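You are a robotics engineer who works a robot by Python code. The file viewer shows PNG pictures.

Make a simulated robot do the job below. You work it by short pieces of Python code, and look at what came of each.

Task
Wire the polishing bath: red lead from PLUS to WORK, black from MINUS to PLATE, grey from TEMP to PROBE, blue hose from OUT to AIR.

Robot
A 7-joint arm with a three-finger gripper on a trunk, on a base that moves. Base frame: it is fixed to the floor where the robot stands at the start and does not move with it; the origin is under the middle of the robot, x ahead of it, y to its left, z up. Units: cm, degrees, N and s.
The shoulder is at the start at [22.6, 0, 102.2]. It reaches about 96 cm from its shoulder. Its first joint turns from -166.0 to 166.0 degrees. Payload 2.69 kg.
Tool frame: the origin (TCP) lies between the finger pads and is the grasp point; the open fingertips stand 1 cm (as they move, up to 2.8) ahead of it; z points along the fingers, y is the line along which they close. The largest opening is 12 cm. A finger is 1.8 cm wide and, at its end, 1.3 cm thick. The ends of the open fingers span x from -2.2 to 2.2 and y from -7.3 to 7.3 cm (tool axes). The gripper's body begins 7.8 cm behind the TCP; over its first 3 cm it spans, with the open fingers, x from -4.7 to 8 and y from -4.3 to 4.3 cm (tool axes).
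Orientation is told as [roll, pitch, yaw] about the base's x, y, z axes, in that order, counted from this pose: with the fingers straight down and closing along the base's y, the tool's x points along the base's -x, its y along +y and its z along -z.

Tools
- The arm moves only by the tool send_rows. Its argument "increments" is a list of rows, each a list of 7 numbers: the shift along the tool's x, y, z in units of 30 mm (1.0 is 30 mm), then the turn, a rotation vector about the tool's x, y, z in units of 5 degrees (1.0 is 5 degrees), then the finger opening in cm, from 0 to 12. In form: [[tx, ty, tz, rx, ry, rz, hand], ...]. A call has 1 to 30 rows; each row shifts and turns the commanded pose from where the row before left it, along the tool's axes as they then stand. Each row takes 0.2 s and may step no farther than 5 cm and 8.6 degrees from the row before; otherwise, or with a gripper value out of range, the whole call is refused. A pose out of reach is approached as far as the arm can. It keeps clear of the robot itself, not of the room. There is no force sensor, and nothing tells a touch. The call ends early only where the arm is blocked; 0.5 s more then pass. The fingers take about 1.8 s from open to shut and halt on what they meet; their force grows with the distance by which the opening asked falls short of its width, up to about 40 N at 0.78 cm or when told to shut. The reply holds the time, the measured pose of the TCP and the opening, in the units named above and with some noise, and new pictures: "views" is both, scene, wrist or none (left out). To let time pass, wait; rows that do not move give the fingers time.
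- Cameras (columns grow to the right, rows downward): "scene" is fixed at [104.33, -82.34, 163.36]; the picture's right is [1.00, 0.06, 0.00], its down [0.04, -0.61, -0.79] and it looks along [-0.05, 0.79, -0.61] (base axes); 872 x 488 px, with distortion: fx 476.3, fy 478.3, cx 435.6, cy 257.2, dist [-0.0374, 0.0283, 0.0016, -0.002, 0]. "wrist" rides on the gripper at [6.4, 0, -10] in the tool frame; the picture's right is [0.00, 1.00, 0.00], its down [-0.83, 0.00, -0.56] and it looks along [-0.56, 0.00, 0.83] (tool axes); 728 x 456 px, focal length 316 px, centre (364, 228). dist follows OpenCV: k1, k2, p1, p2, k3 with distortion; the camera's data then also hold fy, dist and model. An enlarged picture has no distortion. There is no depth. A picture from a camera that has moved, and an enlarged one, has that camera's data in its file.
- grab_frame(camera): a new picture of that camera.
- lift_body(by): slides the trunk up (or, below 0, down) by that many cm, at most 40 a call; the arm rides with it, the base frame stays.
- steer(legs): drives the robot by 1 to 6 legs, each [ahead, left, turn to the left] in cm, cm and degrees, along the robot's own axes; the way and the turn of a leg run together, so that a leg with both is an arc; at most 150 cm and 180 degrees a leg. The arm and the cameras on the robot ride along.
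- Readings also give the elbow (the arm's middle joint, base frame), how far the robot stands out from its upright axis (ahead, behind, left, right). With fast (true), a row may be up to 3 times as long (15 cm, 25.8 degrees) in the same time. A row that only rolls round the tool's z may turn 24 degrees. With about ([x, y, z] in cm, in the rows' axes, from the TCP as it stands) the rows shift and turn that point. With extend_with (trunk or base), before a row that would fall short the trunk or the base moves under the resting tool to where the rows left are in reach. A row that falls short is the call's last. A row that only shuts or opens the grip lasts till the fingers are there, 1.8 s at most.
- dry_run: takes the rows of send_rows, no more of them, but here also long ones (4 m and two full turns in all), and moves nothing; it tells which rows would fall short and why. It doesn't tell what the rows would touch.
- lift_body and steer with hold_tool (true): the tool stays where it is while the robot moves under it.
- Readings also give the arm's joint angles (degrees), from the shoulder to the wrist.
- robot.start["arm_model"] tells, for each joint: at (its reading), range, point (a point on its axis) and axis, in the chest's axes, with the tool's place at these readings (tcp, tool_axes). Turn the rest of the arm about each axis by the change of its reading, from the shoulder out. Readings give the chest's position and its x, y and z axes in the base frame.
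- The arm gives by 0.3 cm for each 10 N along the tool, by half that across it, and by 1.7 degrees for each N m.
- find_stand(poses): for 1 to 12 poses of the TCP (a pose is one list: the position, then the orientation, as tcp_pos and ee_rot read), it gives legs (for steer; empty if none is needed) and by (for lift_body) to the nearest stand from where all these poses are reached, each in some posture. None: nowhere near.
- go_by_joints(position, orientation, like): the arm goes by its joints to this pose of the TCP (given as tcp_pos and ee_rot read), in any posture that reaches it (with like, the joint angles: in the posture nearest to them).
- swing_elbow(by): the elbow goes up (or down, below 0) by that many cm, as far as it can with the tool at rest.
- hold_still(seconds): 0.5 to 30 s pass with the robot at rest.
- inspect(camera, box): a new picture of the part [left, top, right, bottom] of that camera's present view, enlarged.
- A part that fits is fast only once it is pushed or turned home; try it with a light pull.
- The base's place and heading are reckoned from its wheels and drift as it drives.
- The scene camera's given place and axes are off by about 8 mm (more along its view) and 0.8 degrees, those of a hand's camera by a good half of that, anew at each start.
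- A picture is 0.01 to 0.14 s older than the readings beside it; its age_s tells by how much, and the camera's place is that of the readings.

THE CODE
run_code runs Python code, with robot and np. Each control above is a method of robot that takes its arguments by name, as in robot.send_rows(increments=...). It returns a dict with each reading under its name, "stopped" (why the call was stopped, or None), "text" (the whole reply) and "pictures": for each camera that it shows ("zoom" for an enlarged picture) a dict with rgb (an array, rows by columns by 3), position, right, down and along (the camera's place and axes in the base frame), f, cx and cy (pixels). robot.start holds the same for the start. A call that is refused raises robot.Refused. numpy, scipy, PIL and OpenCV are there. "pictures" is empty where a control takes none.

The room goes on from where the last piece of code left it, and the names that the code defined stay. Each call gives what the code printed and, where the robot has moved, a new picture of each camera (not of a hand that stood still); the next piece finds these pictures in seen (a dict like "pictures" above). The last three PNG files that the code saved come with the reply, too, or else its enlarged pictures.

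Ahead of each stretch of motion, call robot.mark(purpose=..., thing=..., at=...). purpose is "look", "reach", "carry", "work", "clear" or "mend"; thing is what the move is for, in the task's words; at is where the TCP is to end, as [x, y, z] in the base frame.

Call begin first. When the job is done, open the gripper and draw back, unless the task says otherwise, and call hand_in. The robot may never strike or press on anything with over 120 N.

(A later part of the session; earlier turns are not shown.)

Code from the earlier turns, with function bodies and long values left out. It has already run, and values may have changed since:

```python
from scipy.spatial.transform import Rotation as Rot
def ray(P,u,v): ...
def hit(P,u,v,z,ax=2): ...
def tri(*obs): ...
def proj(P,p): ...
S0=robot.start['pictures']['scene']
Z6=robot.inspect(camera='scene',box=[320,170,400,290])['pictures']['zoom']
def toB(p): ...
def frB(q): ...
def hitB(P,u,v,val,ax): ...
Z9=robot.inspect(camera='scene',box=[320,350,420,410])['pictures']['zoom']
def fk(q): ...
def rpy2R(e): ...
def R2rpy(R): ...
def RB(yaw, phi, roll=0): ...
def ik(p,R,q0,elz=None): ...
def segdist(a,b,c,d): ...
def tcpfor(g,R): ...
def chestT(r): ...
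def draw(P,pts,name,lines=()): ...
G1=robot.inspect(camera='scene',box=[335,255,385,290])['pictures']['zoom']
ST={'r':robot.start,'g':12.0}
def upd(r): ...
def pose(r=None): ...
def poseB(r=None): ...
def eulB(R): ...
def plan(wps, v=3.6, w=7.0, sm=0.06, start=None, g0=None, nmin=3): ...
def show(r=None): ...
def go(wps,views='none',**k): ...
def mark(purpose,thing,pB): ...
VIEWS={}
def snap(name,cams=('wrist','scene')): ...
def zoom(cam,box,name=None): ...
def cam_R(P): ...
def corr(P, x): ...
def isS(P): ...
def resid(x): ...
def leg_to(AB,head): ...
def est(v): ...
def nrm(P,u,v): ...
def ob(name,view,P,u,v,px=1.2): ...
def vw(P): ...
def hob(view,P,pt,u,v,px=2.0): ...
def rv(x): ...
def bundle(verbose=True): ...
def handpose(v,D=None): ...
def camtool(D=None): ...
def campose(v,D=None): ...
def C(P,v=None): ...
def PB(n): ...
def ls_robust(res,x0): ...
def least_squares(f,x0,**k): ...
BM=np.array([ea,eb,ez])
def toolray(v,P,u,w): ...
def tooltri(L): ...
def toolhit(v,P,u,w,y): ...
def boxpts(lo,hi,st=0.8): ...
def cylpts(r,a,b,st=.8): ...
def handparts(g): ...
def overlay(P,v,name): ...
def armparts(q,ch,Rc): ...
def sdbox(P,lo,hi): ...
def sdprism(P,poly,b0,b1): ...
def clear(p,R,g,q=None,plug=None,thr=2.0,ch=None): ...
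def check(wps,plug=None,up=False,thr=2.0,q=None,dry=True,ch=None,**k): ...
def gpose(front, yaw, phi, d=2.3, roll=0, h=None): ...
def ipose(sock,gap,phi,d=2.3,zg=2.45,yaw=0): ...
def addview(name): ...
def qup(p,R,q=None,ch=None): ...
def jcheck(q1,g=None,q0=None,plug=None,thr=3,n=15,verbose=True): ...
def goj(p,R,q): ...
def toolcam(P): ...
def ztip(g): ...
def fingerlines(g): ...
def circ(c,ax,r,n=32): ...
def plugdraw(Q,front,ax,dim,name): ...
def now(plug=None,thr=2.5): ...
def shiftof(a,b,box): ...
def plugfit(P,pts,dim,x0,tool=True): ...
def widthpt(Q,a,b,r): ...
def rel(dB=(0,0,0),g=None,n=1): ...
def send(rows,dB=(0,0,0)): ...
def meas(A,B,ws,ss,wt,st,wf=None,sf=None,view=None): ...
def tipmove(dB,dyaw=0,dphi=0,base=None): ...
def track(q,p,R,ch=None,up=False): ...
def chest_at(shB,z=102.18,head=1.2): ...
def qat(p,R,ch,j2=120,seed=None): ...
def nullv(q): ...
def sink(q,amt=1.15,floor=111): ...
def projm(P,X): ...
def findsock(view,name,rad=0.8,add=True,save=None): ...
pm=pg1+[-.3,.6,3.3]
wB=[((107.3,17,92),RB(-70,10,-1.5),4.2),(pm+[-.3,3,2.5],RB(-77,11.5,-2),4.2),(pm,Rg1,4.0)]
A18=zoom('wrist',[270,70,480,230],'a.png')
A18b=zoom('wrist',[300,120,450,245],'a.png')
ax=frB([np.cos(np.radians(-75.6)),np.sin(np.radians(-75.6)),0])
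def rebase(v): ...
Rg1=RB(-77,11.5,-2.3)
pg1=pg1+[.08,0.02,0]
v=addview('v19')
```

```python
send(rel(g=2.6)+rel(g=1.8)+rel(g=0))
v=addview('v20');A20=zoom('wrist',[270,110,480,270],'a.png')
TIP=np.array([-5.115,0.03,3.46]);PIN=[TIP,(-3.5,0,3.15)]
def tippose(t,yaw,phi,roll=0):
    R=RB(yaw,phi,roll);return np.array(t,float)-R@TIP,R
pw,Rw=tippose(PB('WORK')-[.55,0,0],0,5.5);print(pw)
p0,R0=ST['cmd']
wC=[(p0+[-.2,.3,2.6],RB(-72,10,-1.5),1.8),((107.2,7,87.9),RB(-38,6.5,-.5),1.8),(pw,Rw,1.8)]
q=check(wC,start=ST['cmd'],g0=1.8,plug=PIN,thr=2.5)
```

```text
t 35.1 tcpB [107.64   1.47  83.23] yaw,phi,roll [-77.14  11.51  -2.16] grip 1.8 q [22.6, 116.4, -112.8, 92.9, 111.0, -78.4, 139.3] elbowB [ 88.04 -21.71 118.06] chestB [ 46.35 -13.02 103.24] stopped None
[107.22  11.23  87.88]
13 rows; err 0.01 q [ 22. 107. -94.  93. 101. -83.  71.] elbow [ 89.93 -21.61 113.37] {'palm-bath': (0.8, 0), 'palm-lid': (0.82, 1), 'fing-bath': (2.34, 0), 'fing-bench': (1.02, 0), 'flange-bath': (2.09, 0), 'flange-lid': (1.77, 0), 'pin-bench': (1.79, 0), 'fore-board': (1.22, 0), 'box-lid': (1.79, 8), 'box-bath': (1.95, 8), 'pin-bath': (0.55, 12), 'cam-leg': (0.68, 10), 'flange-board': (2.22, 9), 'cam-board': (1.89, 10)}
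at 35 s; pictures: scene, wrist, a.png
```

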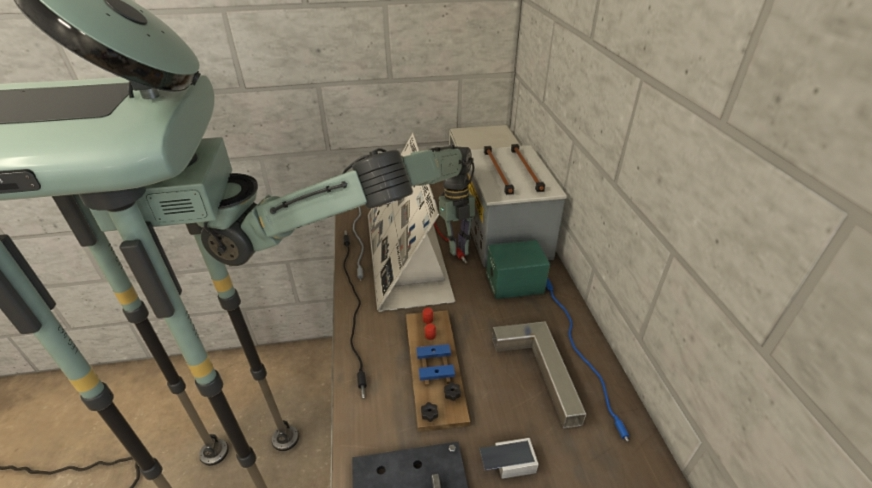

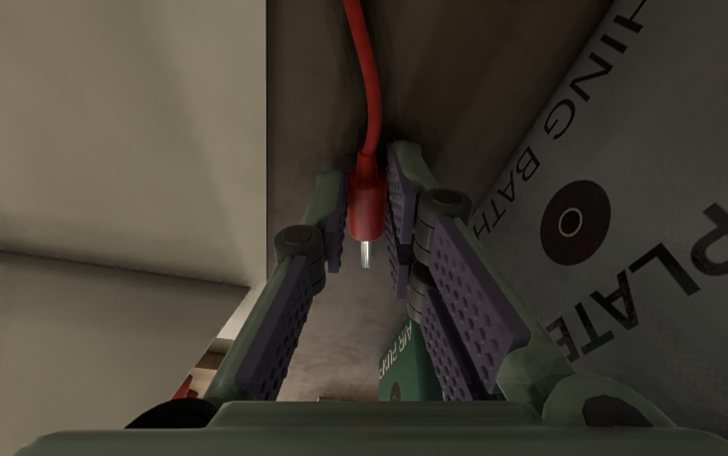

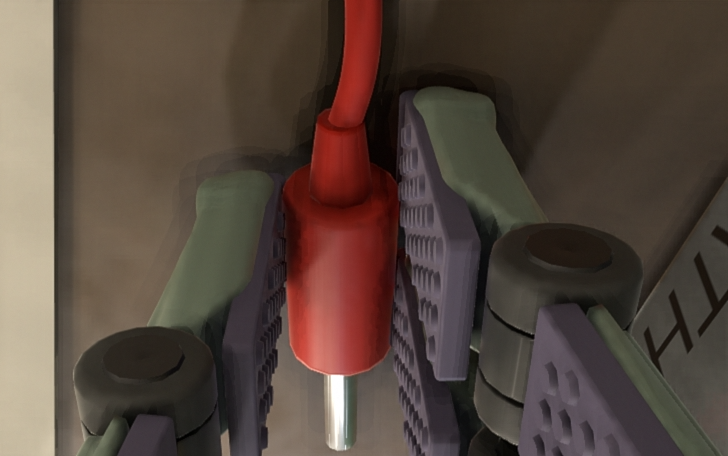

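```python
mark('carry','red lead to WORK',pw+[3.1,0,-.5])
go([(a,b,0) for a,b,c in wC],start=ST['cmd'],g0=0);now(PIN)
v=addview('v21');print(toB(v['est'][0]),ST['cmd'][0],eulB(BM@v['est'][1]))
A21=zoom('wrist',[328,215,404,291],'a.png')
def szoom(pB,name=None,w=17):
    uv=proj(C(S0),frB(pB));return zoom('scene',[uv[0]-w,uv[1]-w*.56,uv[0]+w,uv[1]+w*.56],name)
B21=szoom(PB('WORK')-[3,0,0],'b.png')
B21b=zoom('scene',[400,130,520,270],'c.png')
```

```text
t 38.0 tcpB [107.34  11.03  87.77] yaw,phi,roll [-0.12  6.   -0.2 ] grip 1.8 q [21.7, 104.6, -92.5, 92.6, 98.7, -85.3, 71.8] elbowB [ 90.19 -21.79 112.22] chestB [ 46.34 -13.03 103.21] stopped None
{'box-bath': 2.16, 'box-lid': 2.03, 'cam-board': 2.09, 'cam-leg': 0.76, 'flange-board': 2.19, 'pin-bath': 0.41, 'fore-board': 1.68}
[107.4   11.07  87.76] [107.22  11.23  87.88] [-0.03  5.96 -0.21]
at 38 s; pictures: scene, wrist, a.png, b.png, c.png
```

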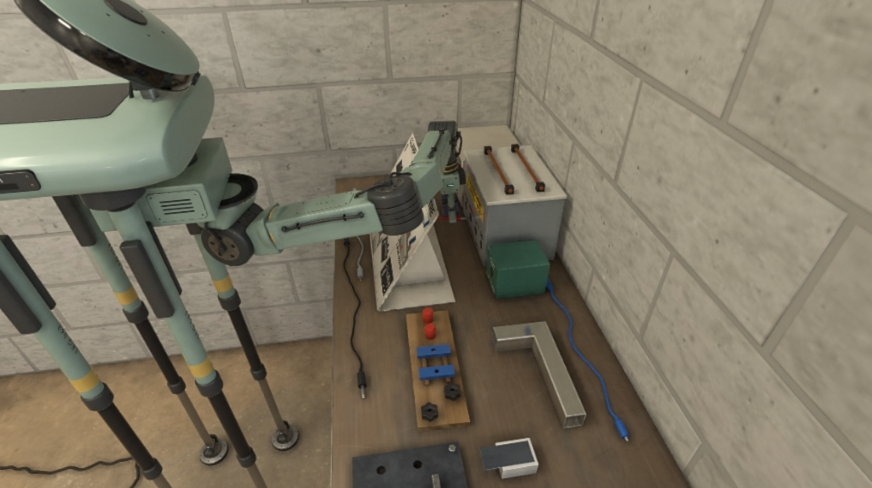

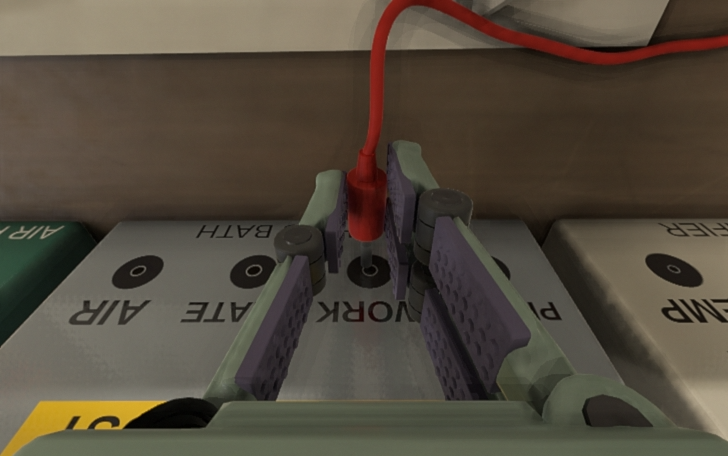

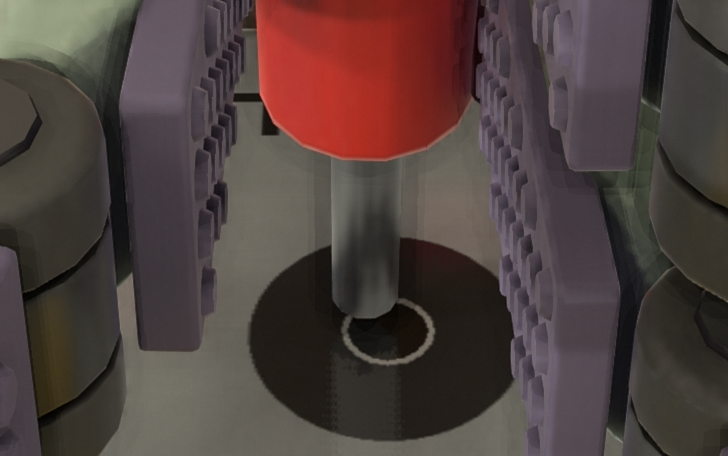

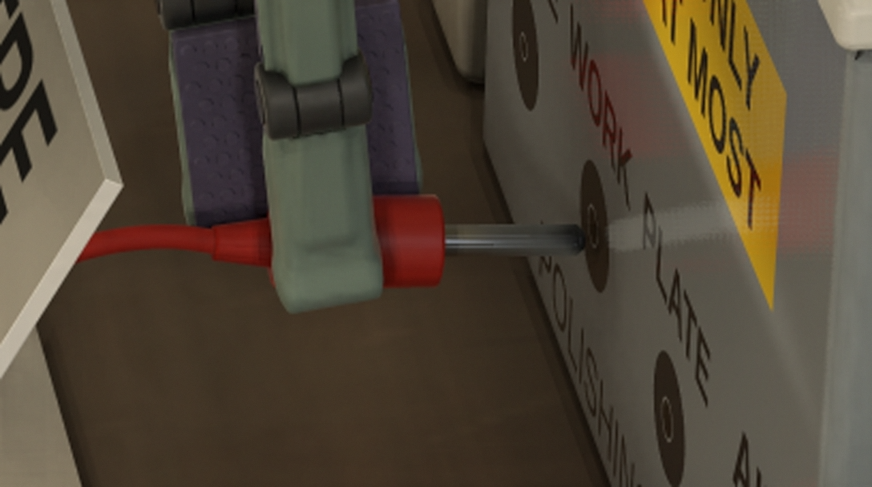

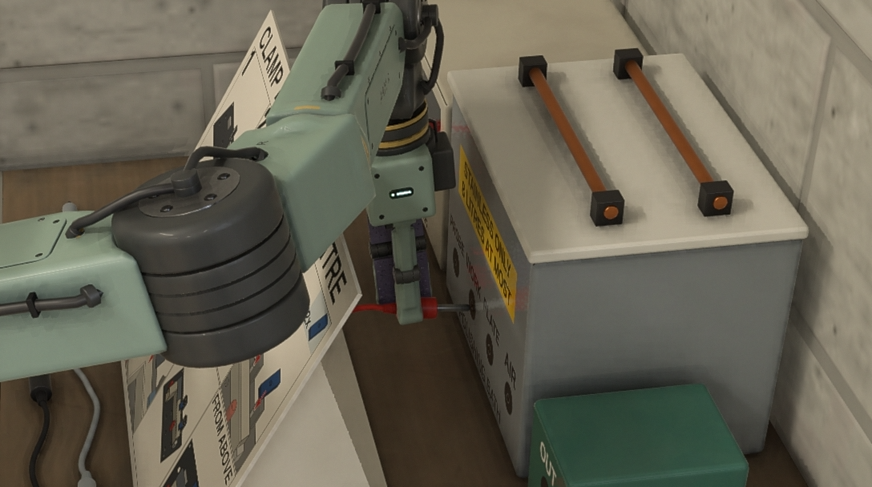

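```python
ob('WORK','v21',A21,388,331,1);findsock('v21','PLATE');findsock('v21','AIR');findsock('v21','TEMP');bundle()
W21=VIEWS['v21']['wrist']
d=meas(A21,B21,(388,331),(593,225),(365,296),(586,238))
f_,e=tri((C(A20,'v21'),340,119),(C(B21),214,243));p,R=handpose('v21');print('relief',toB(f_),e,R.T@(f_-p))
print(PB('WORK'),toB(p),eulB(BM@R))
```

```text
PLATE score 68.3 off [-0.01 -0.07  0.4 ] px [363.2 224.3]
AIR score 79.1 off [-0.02 -0.06  0.36] px [364.4 220.8]
TEMP score 55.7 off [ 0.02 -0.09  0.26] px [401.9 222.1]
S [-0.82 -0.12  0.48  1.12  0.24  1.51] W [-0.05  0.14  0.13 -0.21 -0.02 -0.13] [(('st', 0, 2), array([-0.01,  0.15,  0.18])), (('st', 1, 2), array([ 0.02, -0.13,  0.08]))] rms 0.33 out []
socket [113.17  11.29  84.94] [0.0, 0.0] tip [112.96  11.08  84.75] [0.05, 0.05] socket-tip [0.2 0.2 0.2]
tip in tool [-5.2   0.02  3.61]
relief [105.63  11.06  85.5 ] [0.01, 0.01] [ 2.02 -0.01  2.1 ]
[113.18  11.28  84.93] [107.41  11.08  87.8 ] [-0.04  5.97 -0.19]
at 38 s; pictures: 182_zoom.png, 183_zoom.png, 184_zoom.png
```

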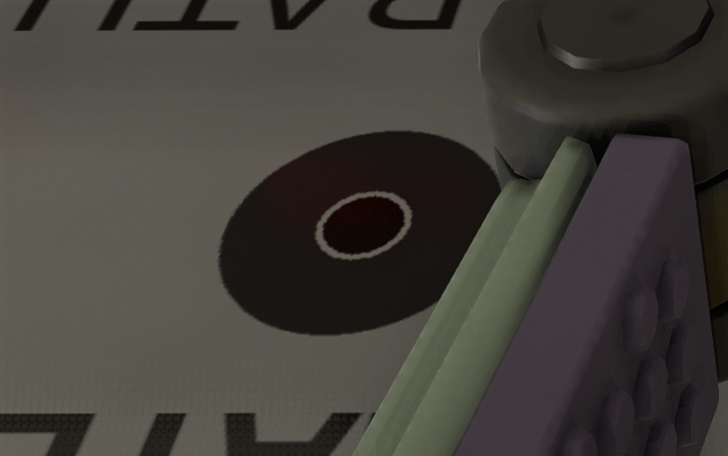

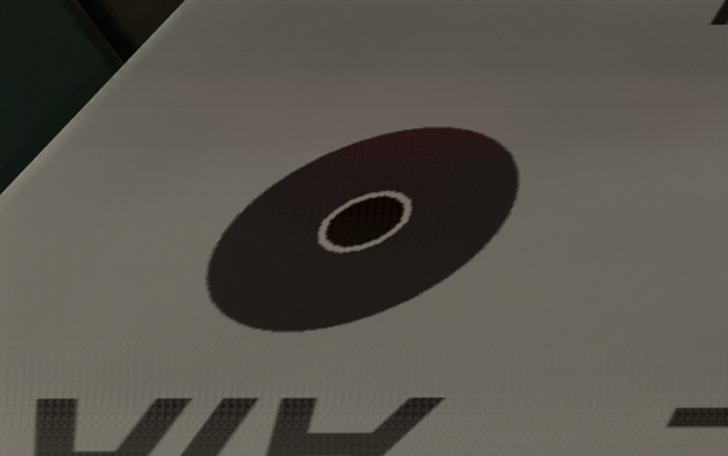

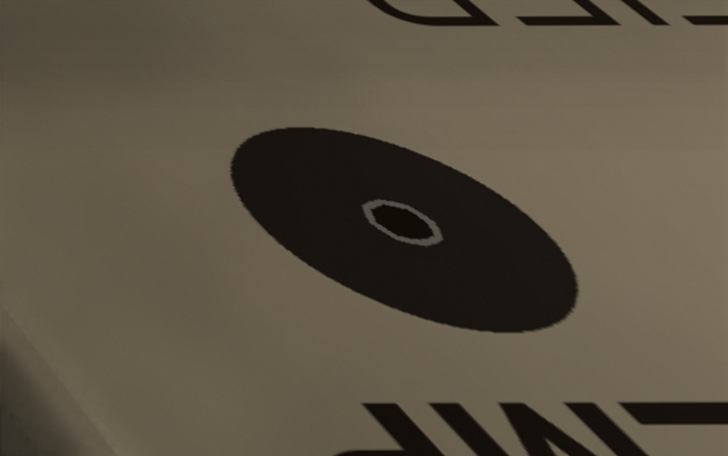

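```python
TIP=np.array([-5.2,0.02,3.61]);PIN=[TIP]
rebase('v21')
def inspath(base,prof,phi0):
    out=[]
    for s,ph in prof: out.append(tipmove((s,0,0),0,ph-phi0,base=base))
    return out
b1=tipmove((0.14,0.2,0.19),0,1.3)
prof=[(.45,8.8),(1.0,10.6),(1.7,12),(2.4,12.8),(2.98,13.2)]
for q0 in (np.array(ST['r']['joint angles']),qup(*ST['cmd'])):
    q=q0
    for p,R in [b1]+inspath(b1,prof,7.3):
        q,e=track(q,p,R);print(q[1].round(),clear(p,R,1.8,q,thr=2))
    print()
```

```text
105.0 {'cam-leg': 0.64, 'flange-board': 1.92, 'fore-board': 1.74}
105.0 {'cam-leg': 0.62, 'flange-board': 1.75, 'fore-board': 1.5}
105.0 {'box-bath': 1.93, 'box-lid': 1.96, 'cam-leg': 0.62, 'flange-board': 1.57, 'fore-board': 1.2}
105.0 {'box-bath': 1.53, 'box-lid': 1.61, 'cam-leg': 0.89, 'fing-bath': 1.5, 'flange-board': 1.66, 'fore-board': 1.0, 'wrist-board': 1.99}
105.0 {'box-bath': 1.0, 'box-lid': 1.12, 'cam-leg': 1.34, 'fing-bath': 0.81, 'fore-board': 0.93}
105.0 {'box-bath': 0.5, 'box-lid': 0.66, 'cam-leg': 1.78, 'fing-bath': 0.23, 'fore-board': 0.92}

123.0 {'cam-leg': 0.64, 'flange-board': 1.92}
123.0 {'cam-leg': 0.62, 'flange-board': 1.75}
122.0 {'box-bath': 1.93, 'box-lid': 1.96, 'cam-leg': 0.62, 'flange-board': 1.57}
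121.0 {'box-bath': 1.53, 'box-lid': 1.61, 'cam-leg': 0.89, 'fing-bath': 1.5, 'flange-board': 1.66, 'wrist-board': 1.95}
119.0 {'box-bath': 1.0, 'box-lid': 1.12, 'cam-leg': 1.34, 'fing-bath': 0.81}
118.0 {'box-bath': 0.5, 'box-lid': 0.66, 'cam-leg': 1.78, 'fing-bath': 0.23}
at 38 s; pictures: none, as the robot has not moved
```

```python
def rowsto(poses,g,base=None):
    p,R=base or ST['cmd'];rows=[]
    for q,S in poses:
        rows.append(list(map(float,R.T@(q-p)/3))+list(map(float,np.degrees(Rot.from_matrix(R.T@S).as_rotvec())/5))+[g]);p,R=q,S
    return rows
def sendp(poses,g=None,pre=()):
    g=ST['g'] if g is None else g
    r=upd(robot.send_rows(increments=list(pre)+rowsto(poses,g),views='none'));ST['g']=g;ST['cmd']=poses[-1];show()
    if r['stopped']:print(r['text'])
    return r
b1=tipmove((0.10,0.19,0.19),0,1.3)
sendp([tipmove((0.03,0.12,0.12),0,.8),b1]);now(PIN)
v=addview('v22');print(toB(v['est'][0]),ST['cmd'][0],eulB(BM@v['est'][1]))
A22=zoom('wrist',[328,215,404,291],'a.png');B22=szoom(PB('WORK')-[3,0,0],'b.png')
```

```text
t 38.8 tcpB [107.54  11.36  87.84] yaw,phi,roll [-0.16  7.3   0.3 ] grip 1.8 q [21.7, 104.7, -92.5, 93.4, 97.6, -84.4, 72.8] elbowB [ 90.17 -21.53 112.4 ] chestB [ 46.34 -13.03 103.21] stopped None
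{'box-bath': 2.17, 'box-lid': 2.08, 'cam-board': 2.13, 'cam-leg': 0.67, 'flange-board': 1.95, 'pin-bath': 0.04, 'fore-board': 1.56}
[107.52  11.38  87.76] [107.45  11.27  87.86] [-0.08  7.31  0.21]
at 39 s; pictures: scene, wrist, a.png, b.png
```

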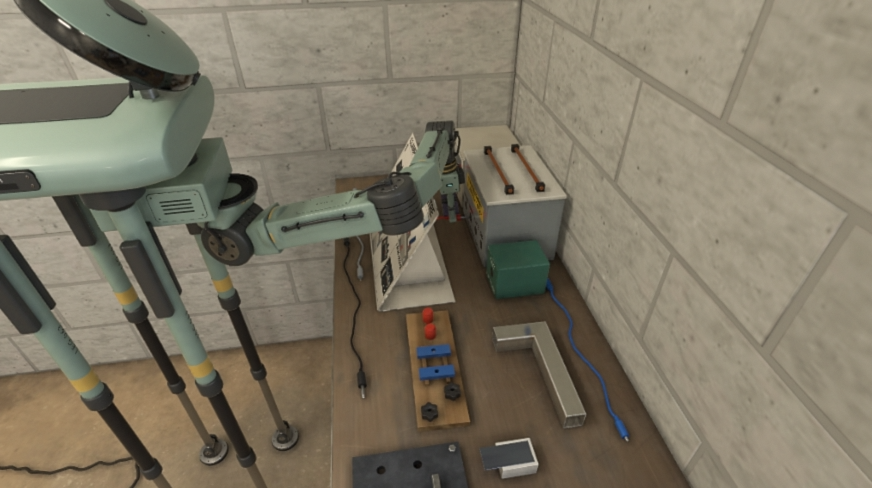

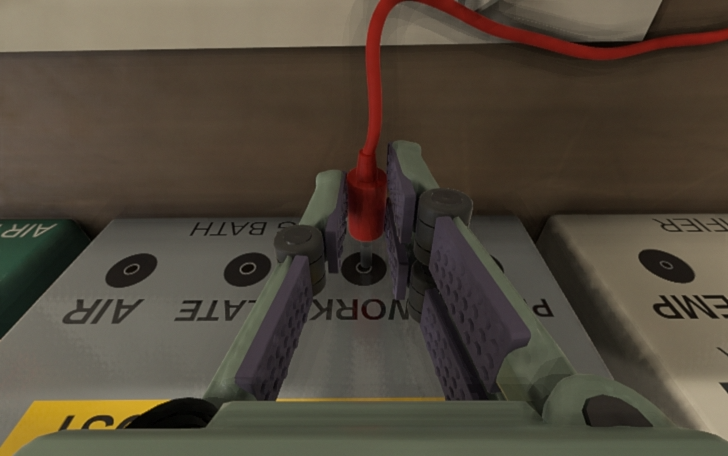

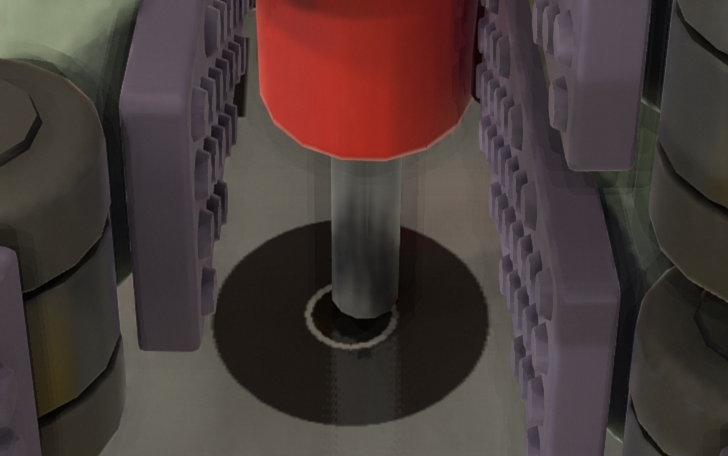

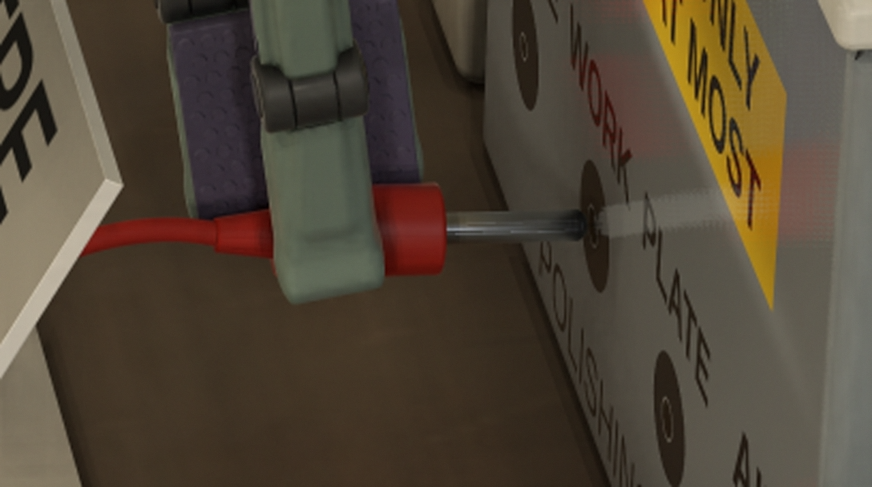

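```python
d=meas(A22,B22,(351,317),(593,225),(365,296),(586,225))
b2=tipmove((0.02,-0.10,0.09));b3=tipmove((0.40,0,0),0,1.2,base=b2)
sendp([b2,b3]);now()
v=addview('v23');print(toB(v['est'][0]),ST['cmd'][0],eulB(BM@v['est'][1]))
A23=zoom('wrist',[328,215,404,291],'a.png');B23=szoom(PB('WORK')-[3,0,0],'b.png')
```

```text
socket [113.17  11.25  84.99] [0.02, 0.02] tip [113.05  11.39  84.88] [0.03, 0.03] socket-tip [ 0.12 -0.14  0.11]
tip in tool [-5.12  0.01  3.57]
t 39.5 tcpB [107.75  11.33  87.81] yaw,phi,roll [-0.2  7.9  0. ] grip 1.8 q [21.8, 104.8, -92.5, 93.5, 97.0, -84.3, 72.7] elbowB [ 90.13 -21.71 112.3 ] chestB [ 46.34 -13.02 103.21] stopped None
{'box-bath': 2.06, 'box-lid': 1.99, 'cam-board': 2.28, 'cam-leg': 0.73, 'flange-board': 1.95, 'fore-board': 1.58}
[107.84  11.26  87.82] [107.81  11.17  87.83] [-0.1   7.98 -0.02]
at 40 s; pictures: scene, wrist, a.png, b.png
```

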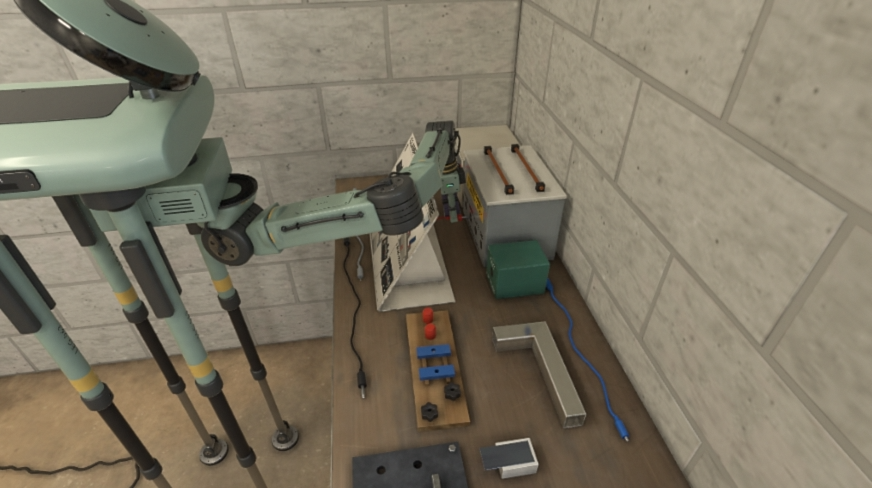

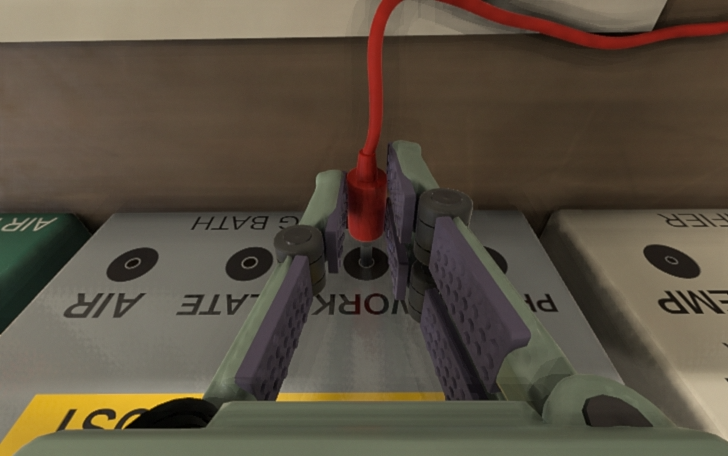

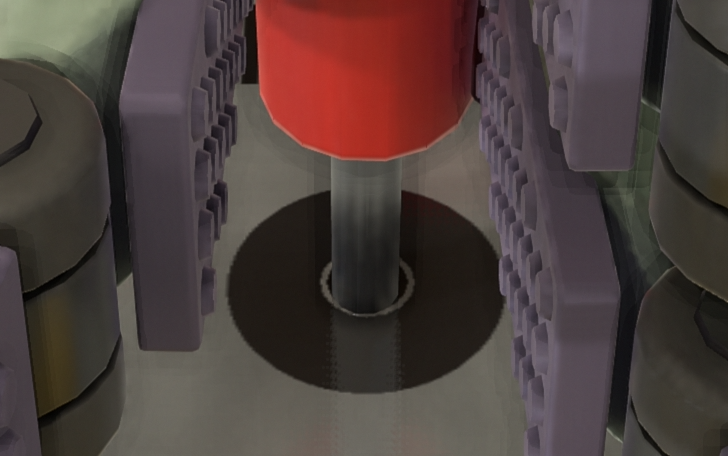

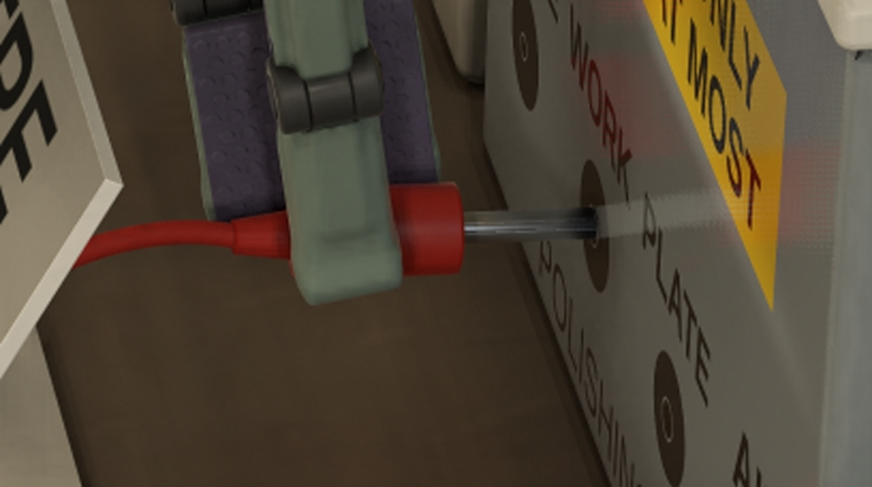

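```python
mark('work','red lead into WORK',ST['cmd'][0]+[2.7,0,-.5])
b=ST['cmd'];poses=[tipmove((s,0,dz),0,ph-8.5,base=b) for s,dz,ph in[(.6,-.04,10.6),(1.3,-.04,11.9),(2.0,-.03,12.6),(2.65,0,13.1),(2.95,0,13.4),(3.2,0,13.5)]]
sendp(poses);now()
v=addview('v24');print(toB(v['est'][0]),ST['cmd'][0],eulB(BM@v['est'][1]))
A24=zoom('wrist',[300,150,430,291],'a.png');B24=szoom(PB('WORK')-[3,0,0],'b.png');B24b=zoom('scene',[420,150,510,240],'c.png')
```

```text
t 41.2 tcpB [110.26  11.27  87.22] yaw,phi,roll [-0.12 12.3  -0.1 ] grip 1.8 q [21.0, 104.6, -94.3, 91.7, 92.8, -81.7, 72.2] elbowB [ 90.39 -21.45 112.29] chestB [ 46.2  -13.07 103.46] stopped None
{'palm-bath': 2.13, 'palm-lid': 2.47, 'box-bath': 0.29, 'box-lid': 0.47, 'cam-leg': 2.02, 'fing-bath': 0.19, 'flange-lid': 2.4, 'fore-board': 1.09}
[110.34  11.26  87.31] [110.78  11.16  87.33] [-0.01 12.27 -0.15]
at 41 s; pictures: scene, wrist, a.png, b.png, c.png
```

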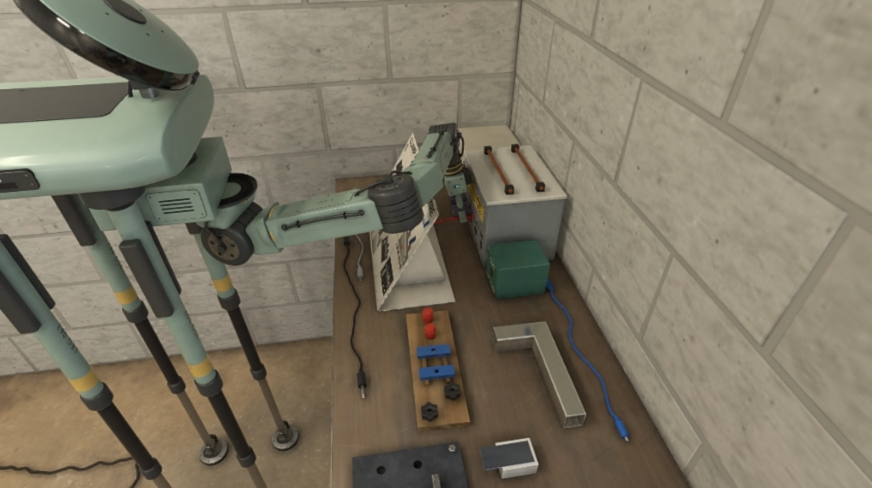

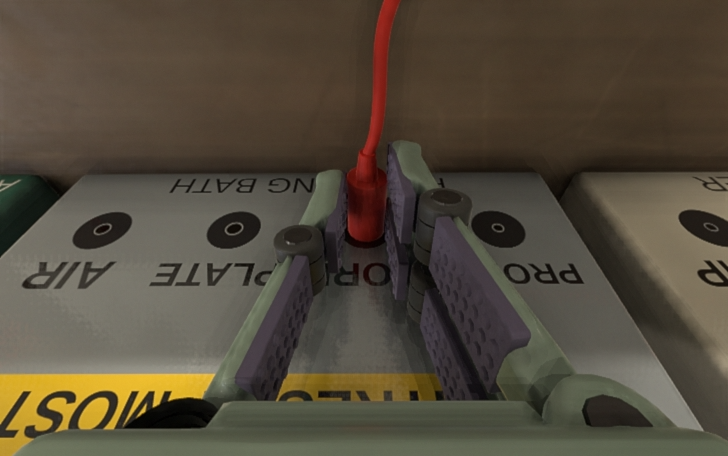

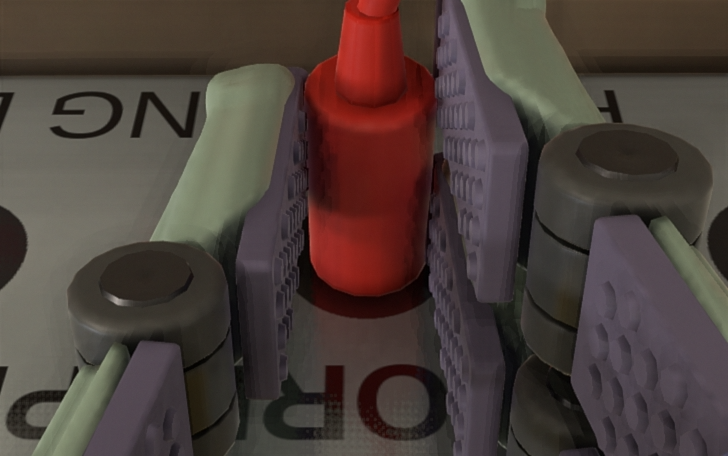

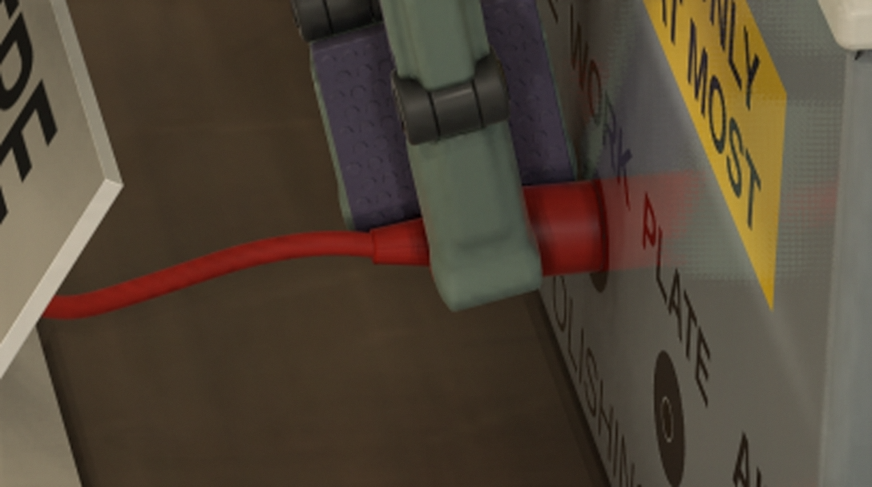

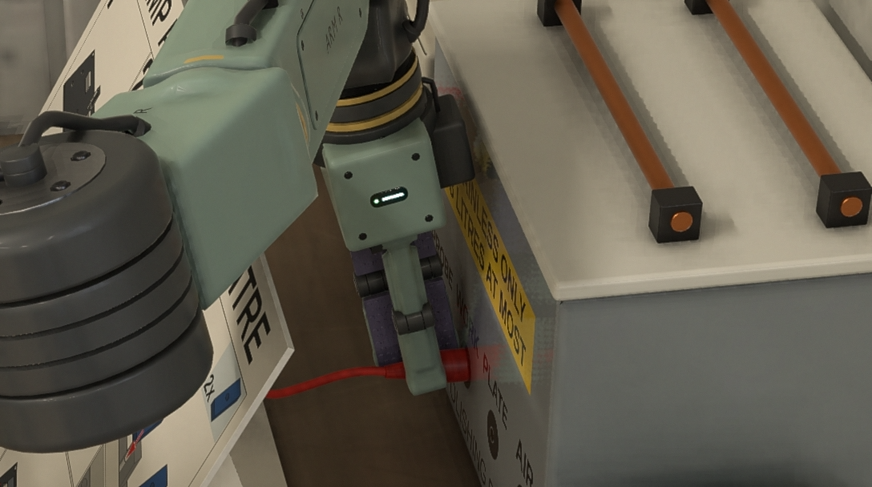

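```python
sendp([tipmove((-.35,0,0),0,-.5),tipmove((-.62,0,0),0,-.9)])
v=addview('v25');print(toB(v['est'][0]),ST['cmd'][0],eulB(BM@v['est'][1]))
B25=szoom(PB('WORK')-[3,0,0],'a.png');print('plug',shiftof(B24,B25,(340,215,425,275)))
K=zoom('scene',[325,175,395,300],'b.png')
for n,(P,u,v_) in dict(k2tip=(Z6,378,248),k2b=(Z6,382,297),k2rel=(Z6,385,309),g2b=(Z6,416,101),g2rel=(Z6,417,110),g1tip=(G1,444,346),g1f=(G1,441,304),g1b=(G1,434,197),k1tip=(Z9,384,381),k1f=(Z9,374,291)).items():print(n,hitB(C(P),u,v_,80.85,2))
for n in('blkTip','greyTip','g2tip','blkFront','blkRelief','cardFR','cardTR','cardTL','benchFL'):print(n,PB(n))
```

```text
t 42.0 tcpB [110.26  11.27  87.21] yaw,phi,roll [-0.12 12.4  -0.1 ] grip 1.8 q [21.2, 104.6, -94.0, 92.1, 92.6, -81.7, 72.4] elbowB [ 90.25 -21.64 112.26] chestB [ 46.34 -13.16 103.37] stopped None
[110.34  11.25  87.3 ] [110.2   11.16  87.42] [ 0.01 12.39 -0.09]
plug [-0.27  0.1 ]
k2tip [76.75 16.2  80.85]
k2b [76.99 10.16 80.85]
k2rel [77.19  8.72 80.85]
g2b [79.91 36.43 80.85]
g2rel [79.96 35.02 80.85]
g1tip [80.44 -6.47 80.85]
g1f [80.42 -5.26 80.85]
g1b [80.38 -2.1  80.85]
k1tip [ 79.95 -42.4   80.85]
k1f [ 79.79 -39.67  80.85]
blkTip [76.75 16.39 80.81]
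greyTip [80.44 -6.2  80.64]
g2tip [79.88 41.15 80.71]
blkFront [ 79.77 -39.77  80.98]
blkRelief [ 79.59 -35.19  80.78]
cardFR [ 84.16 -17.67  80.4 ]
cardTR [ 99.29 -17.57 106.35]
cardTL [ 98.63  24.27 106.27]
benchFL [73.37 49.93 79.91]
at 42 s; pictures: scene, wrist, a.png, b.png
```

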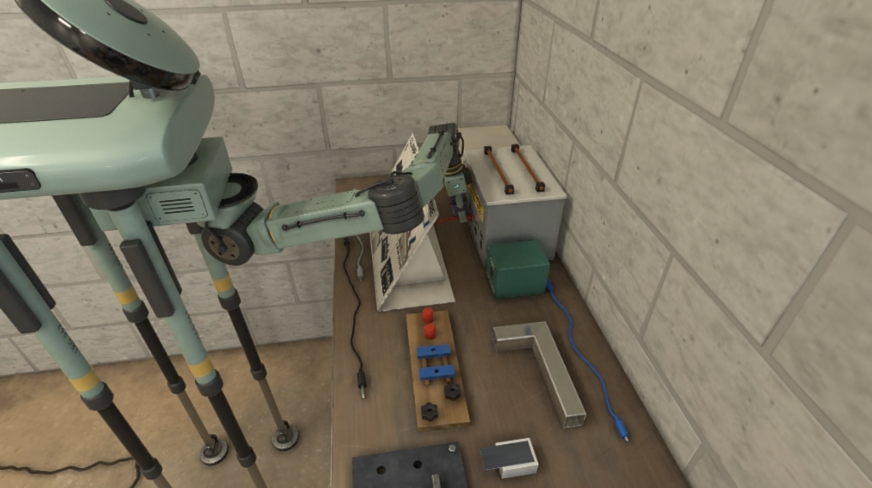

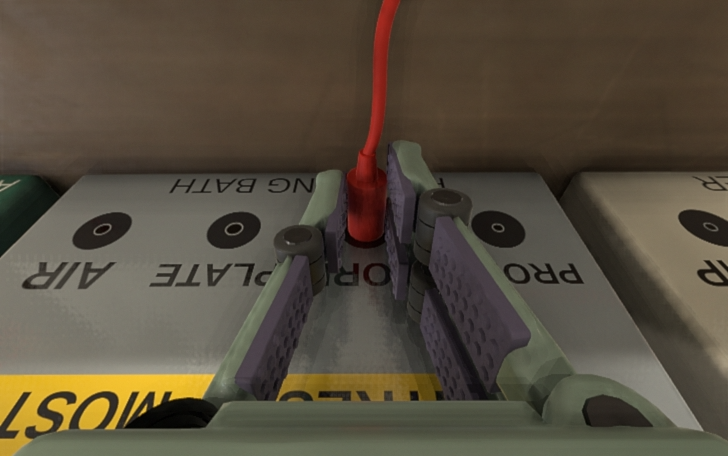

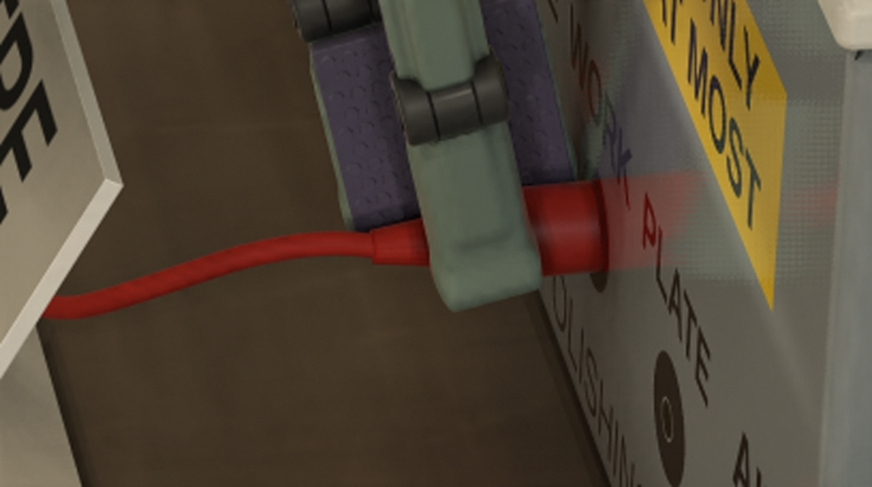

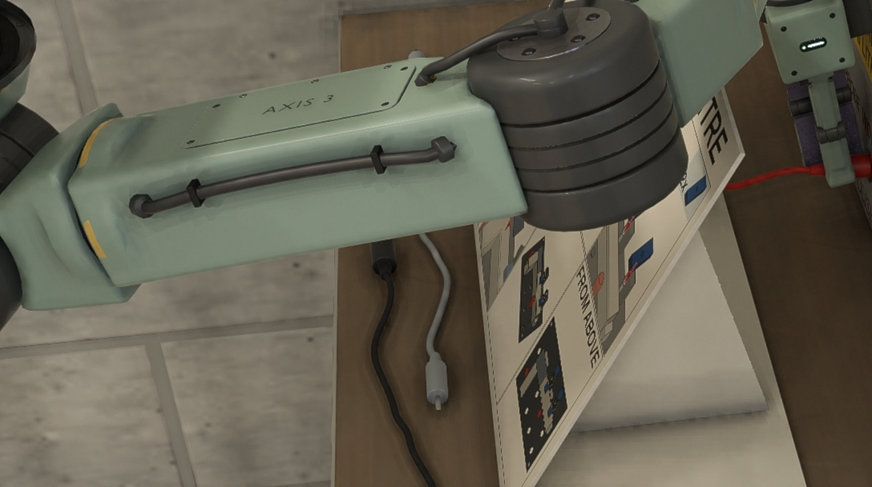

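```python
pk,Rk=gpose((76.85,13.4,80.87),92.5,12.5,d=2.38,h=0.0);print(pk)
pkm=pk+[0,-.8,4.5]
p,R=ST['cmd']
def exitpath(p,R,g=4.0):
    return [(p+[-.5,0,2.6],RB(0,11.5),g),(p+[-1.3,0,6],RB(5,7),g),(p+[-1.5,0,12],RB(15,3),g)]
wD=exitpath(p,R)+[((106.5,11,111.5),RB(35,8),4),((93,11,112),RB(65,12),4),((80,10,100),RB(90,12.5),4),(pkm,Rk,4)]
q=check(wD,start=(p,R),g0=4,thr=3,v=4.2)
q=check([(pk,Rk,3.6)],start=(pkm,Rk),g0=4,q=q,thr=3)
wE=[(pk+[0,3,8],RB(92,12.5),1.8),((77.5,28,104),RB(88,14),1.8),((79,40,114),RB(75,16),1.8)]
q=check(wE,start=(pk,Rk),g0=1.8,q=q,thr=4,plug=PIN)
pM,RM=tippose(PB('MINUS')-[.55,0,0],0,12.5)
wF=[((92,39,104),RB(35,14),1.8),((103,36.5,91),RB(5,12.5),1.8),(pM,RM,1.8)]
q=check(wF,start=wE[-1][:2],g0=1.8,q=q,thr=4,plug=PIN)
```

```text
[76.98 10.5  83.21]
20 rows; err 0.0 q [ 32.  86. -73. 145.  97. -92.  22.] elbow [ 89.03 -28.35 101.67] {'palm-bath': (2.37, 1), 'palm-lid': (2.0, 1), 'box-bath': (0.58, 0), 'box-lid': (0.38, 0), 'cam-leg': (2.21, 0), 'fing-bath': (0.57, 0), 'flange-board': (2.93, 0), 'fore-board': (2.36, 0), 'cam-board': (0.26, 2), 'fing-lid': (2.32, 2), 'fing-board': (2.1, 7)}
3 rows; err 0.0 q [ 32.  83. -82. 146.  88. -89.  22.] elbow [ 88.94 -28.1   99.31] {'fing-bench': (0.02, 2)}
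14 rows; err 0.0 q [ -22.  114.  -67.   76.  101. -103.   31.] elbow [ 84.67   2.81 119.38] {'fing-bench': (1.33, 0), 'pin-bench': (2.13, 0), 'elbow-board': (0.67, 4)}
14 rows; err 0.0 q [-17.  95. -86.  57.  79. -93.  75.] elbow [ 89.26   1.68 106.47] {'fore-board': (-0.28, 12), 'elbow-board': (1.79, 13), 'pin-rect': (0.62, 13), 'elbow-leg': (2.69, 13), 'box-rect': (3.86, 13), 'fing-rect': (3.72, 13), 'fore-leg': (3.5, 13)}
at 42 s; pictures: none, as the robot has not moved
```

```python
p,R=ST['cmd'];rebase('v25');p=ST['cmd'][0]-[.14,0,-.1];R=ST['cmd'][1];ST['cmd']=(p,R)
def exitpath(p,g=4.0):
    return [(p+[-.45,0,3.6],RB(0,12),g),(p+[-.35,0,6.8],RB(0,4.5),g),(p+[-.6,0,11],RB(0,0),g)]
wD=exitpath(p)+[((107,11,106),RB(22,3),4),((103,11,112.5),RB(38,8),4),((94,11,112.5),RB(58,12),4),((80,10,99),RB(88,12.5),4),(pkm,Rk,4)]
q=check(wD,start=(p,R),g0=4,thr=3,v=4.0,sm=.02)
rows,out=plan(wD+[(pk,Rk,4)],start=(p,R),g0=4,v=4.0,sm=.02);print(len(rows),robot.dry_run(increments=rows)['text'])
rows,out=plan(wD,start=(p,R),g0=4,v=4.0,sm=.02)
for a,b,c in out[:8]:print(a,eulB(b),clear(a,b,4,thr=1.5))
```

```text
21 rows; err 0.01 q [ 31.  83. -72. 145.  96. -95.  23.] elbow [ 89.15 -27.8   99.97] {'palm-bath': (2.2, 1), 'palm-lid': (1.84, 1), 'box-bath': (0.53, 0), 'box-lid': (0.32, 0), 'cam-leg': (2.27, 0), 'fing-bath': (0.45, 0), 'fing-lid': (1.0, 2), 'flange-board': (2.95, 0), 'fore-board': (2.38, 0), 'cam-board': (1.38, 2), 'fing-board': (2.24, 8)}
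22 every row is in reach
[110.01  11.25  88.96] [ 0.   12.22 -0.05] {'box-bath': 0.53, 'box-lid': 0.32, 'fing-bath': 0.45}
[109.8   11.25  92.13] [-0.   9.3  0. ] {'box-bath': 1.48, 'box-lid': 1.36, 'fing-bath': 0.78}
[109.76  11.25  95.47] [-0.    3.17  0.  ] {'cam-board': 1.38, 'fing-bath': 1.09, 'fing-lid': 1.0}
[109.36  11.22  98.91] [1.75 0.24 0.04] {'fing-lid': 1.27}
[108.58  11.15 101.39] [8.65 1.18 0.14] {}
[107.76  11.07 103.77] [15.56  2.12  0.12] {}
[106.78  11.01 106.22] [22.44  3.14  0.02] {}
[105.23  11.   108.88] [29.09  5.21  0.17] {}
at 42 s; pictures: scene, wrist
```

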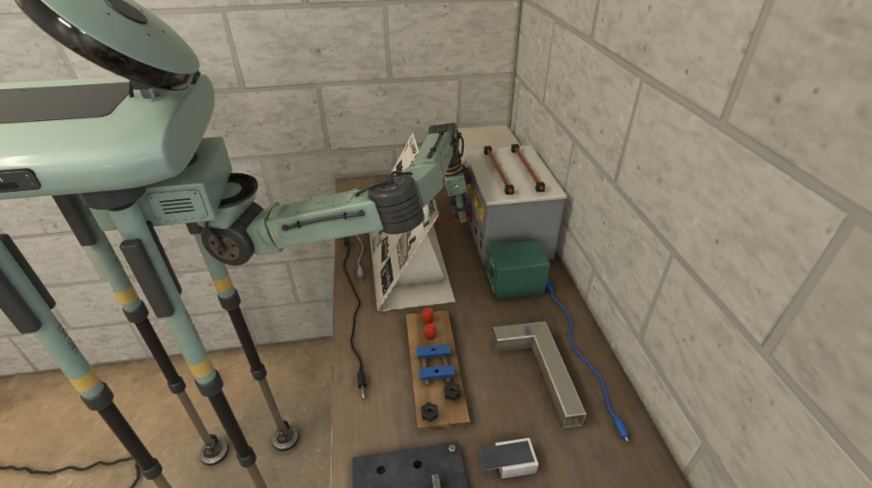

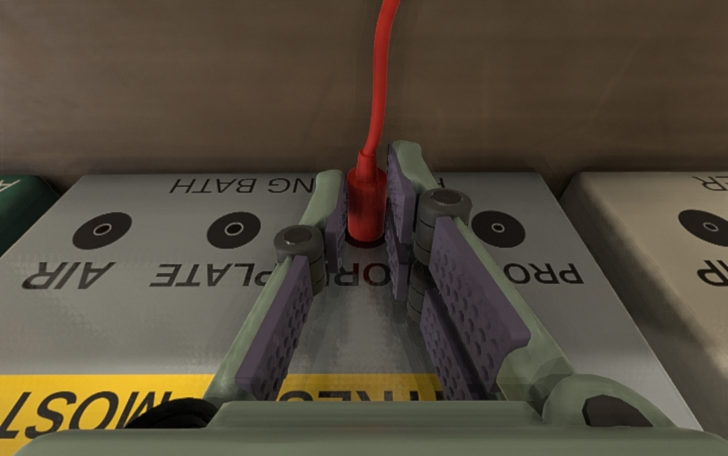

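```python
def exitpath(p,g=4.0):
    return [(p+[-.6,0,3.6],RB(0,12),g),(p+[-.4,0,6.8],RB(0,4.5),g),(p+[-.6,0,11],RB(0,0),g)]
def run(rows):
    r=upd(robot.send_rows(increments=rows,views='none'));ST['g']=rows[-1][-1]
    if r['stopped'] or 'short' in r['text']:print(r['text'])
    return r
wD=exitpath(p)+[((107,11,106),RB(22,3),4),((103,11,112.5),RB(38,8),4),((94,11,112.5),RB(58,12),4),((80,10,99),RB(88,12.5),4),(pkm,Rk,4)]
rows,out=plan(wD,start=(p,R),g0=4,v=3.7,sm=.02)
mark('clear','red lead in WORK',out[6][0])
r=run(rel(g=4.0)+rows[:7])
if not r['stopped']:
    mark('reach','black lead',pk);r=run(rows[7:]);ST['cmd']=(pkm,Rk)
show();now()
v=addview('v26');print(toB(v['est'][0]),ST['cmd'][0],eulB(BM@v['est'][1]))
A26=zoom('wrist',[290,90,460,230],'a.png');B26=szoom(PB('WORK')-[3,0,0],'b.png')
```

```text
t 48.0 tcpB [76.6   9.73 87.95] yaw,phi,roll [92.76 12.7  -0.2 ] grip 3.96 q [33.9, 93.0, -75.2, 145.8, 99.3, -84.1, 21.5] elbowB [ 88.07 -29.16 106.37] chestB [ 46.27 -13.15 103.56] stopped None
{}
[76.64  9.72 87.89] [76.98  9.7  87.71] [92.75 12.66 -0.22]
at 48 s; pictures: scene, wrist, a.png, b.png
```

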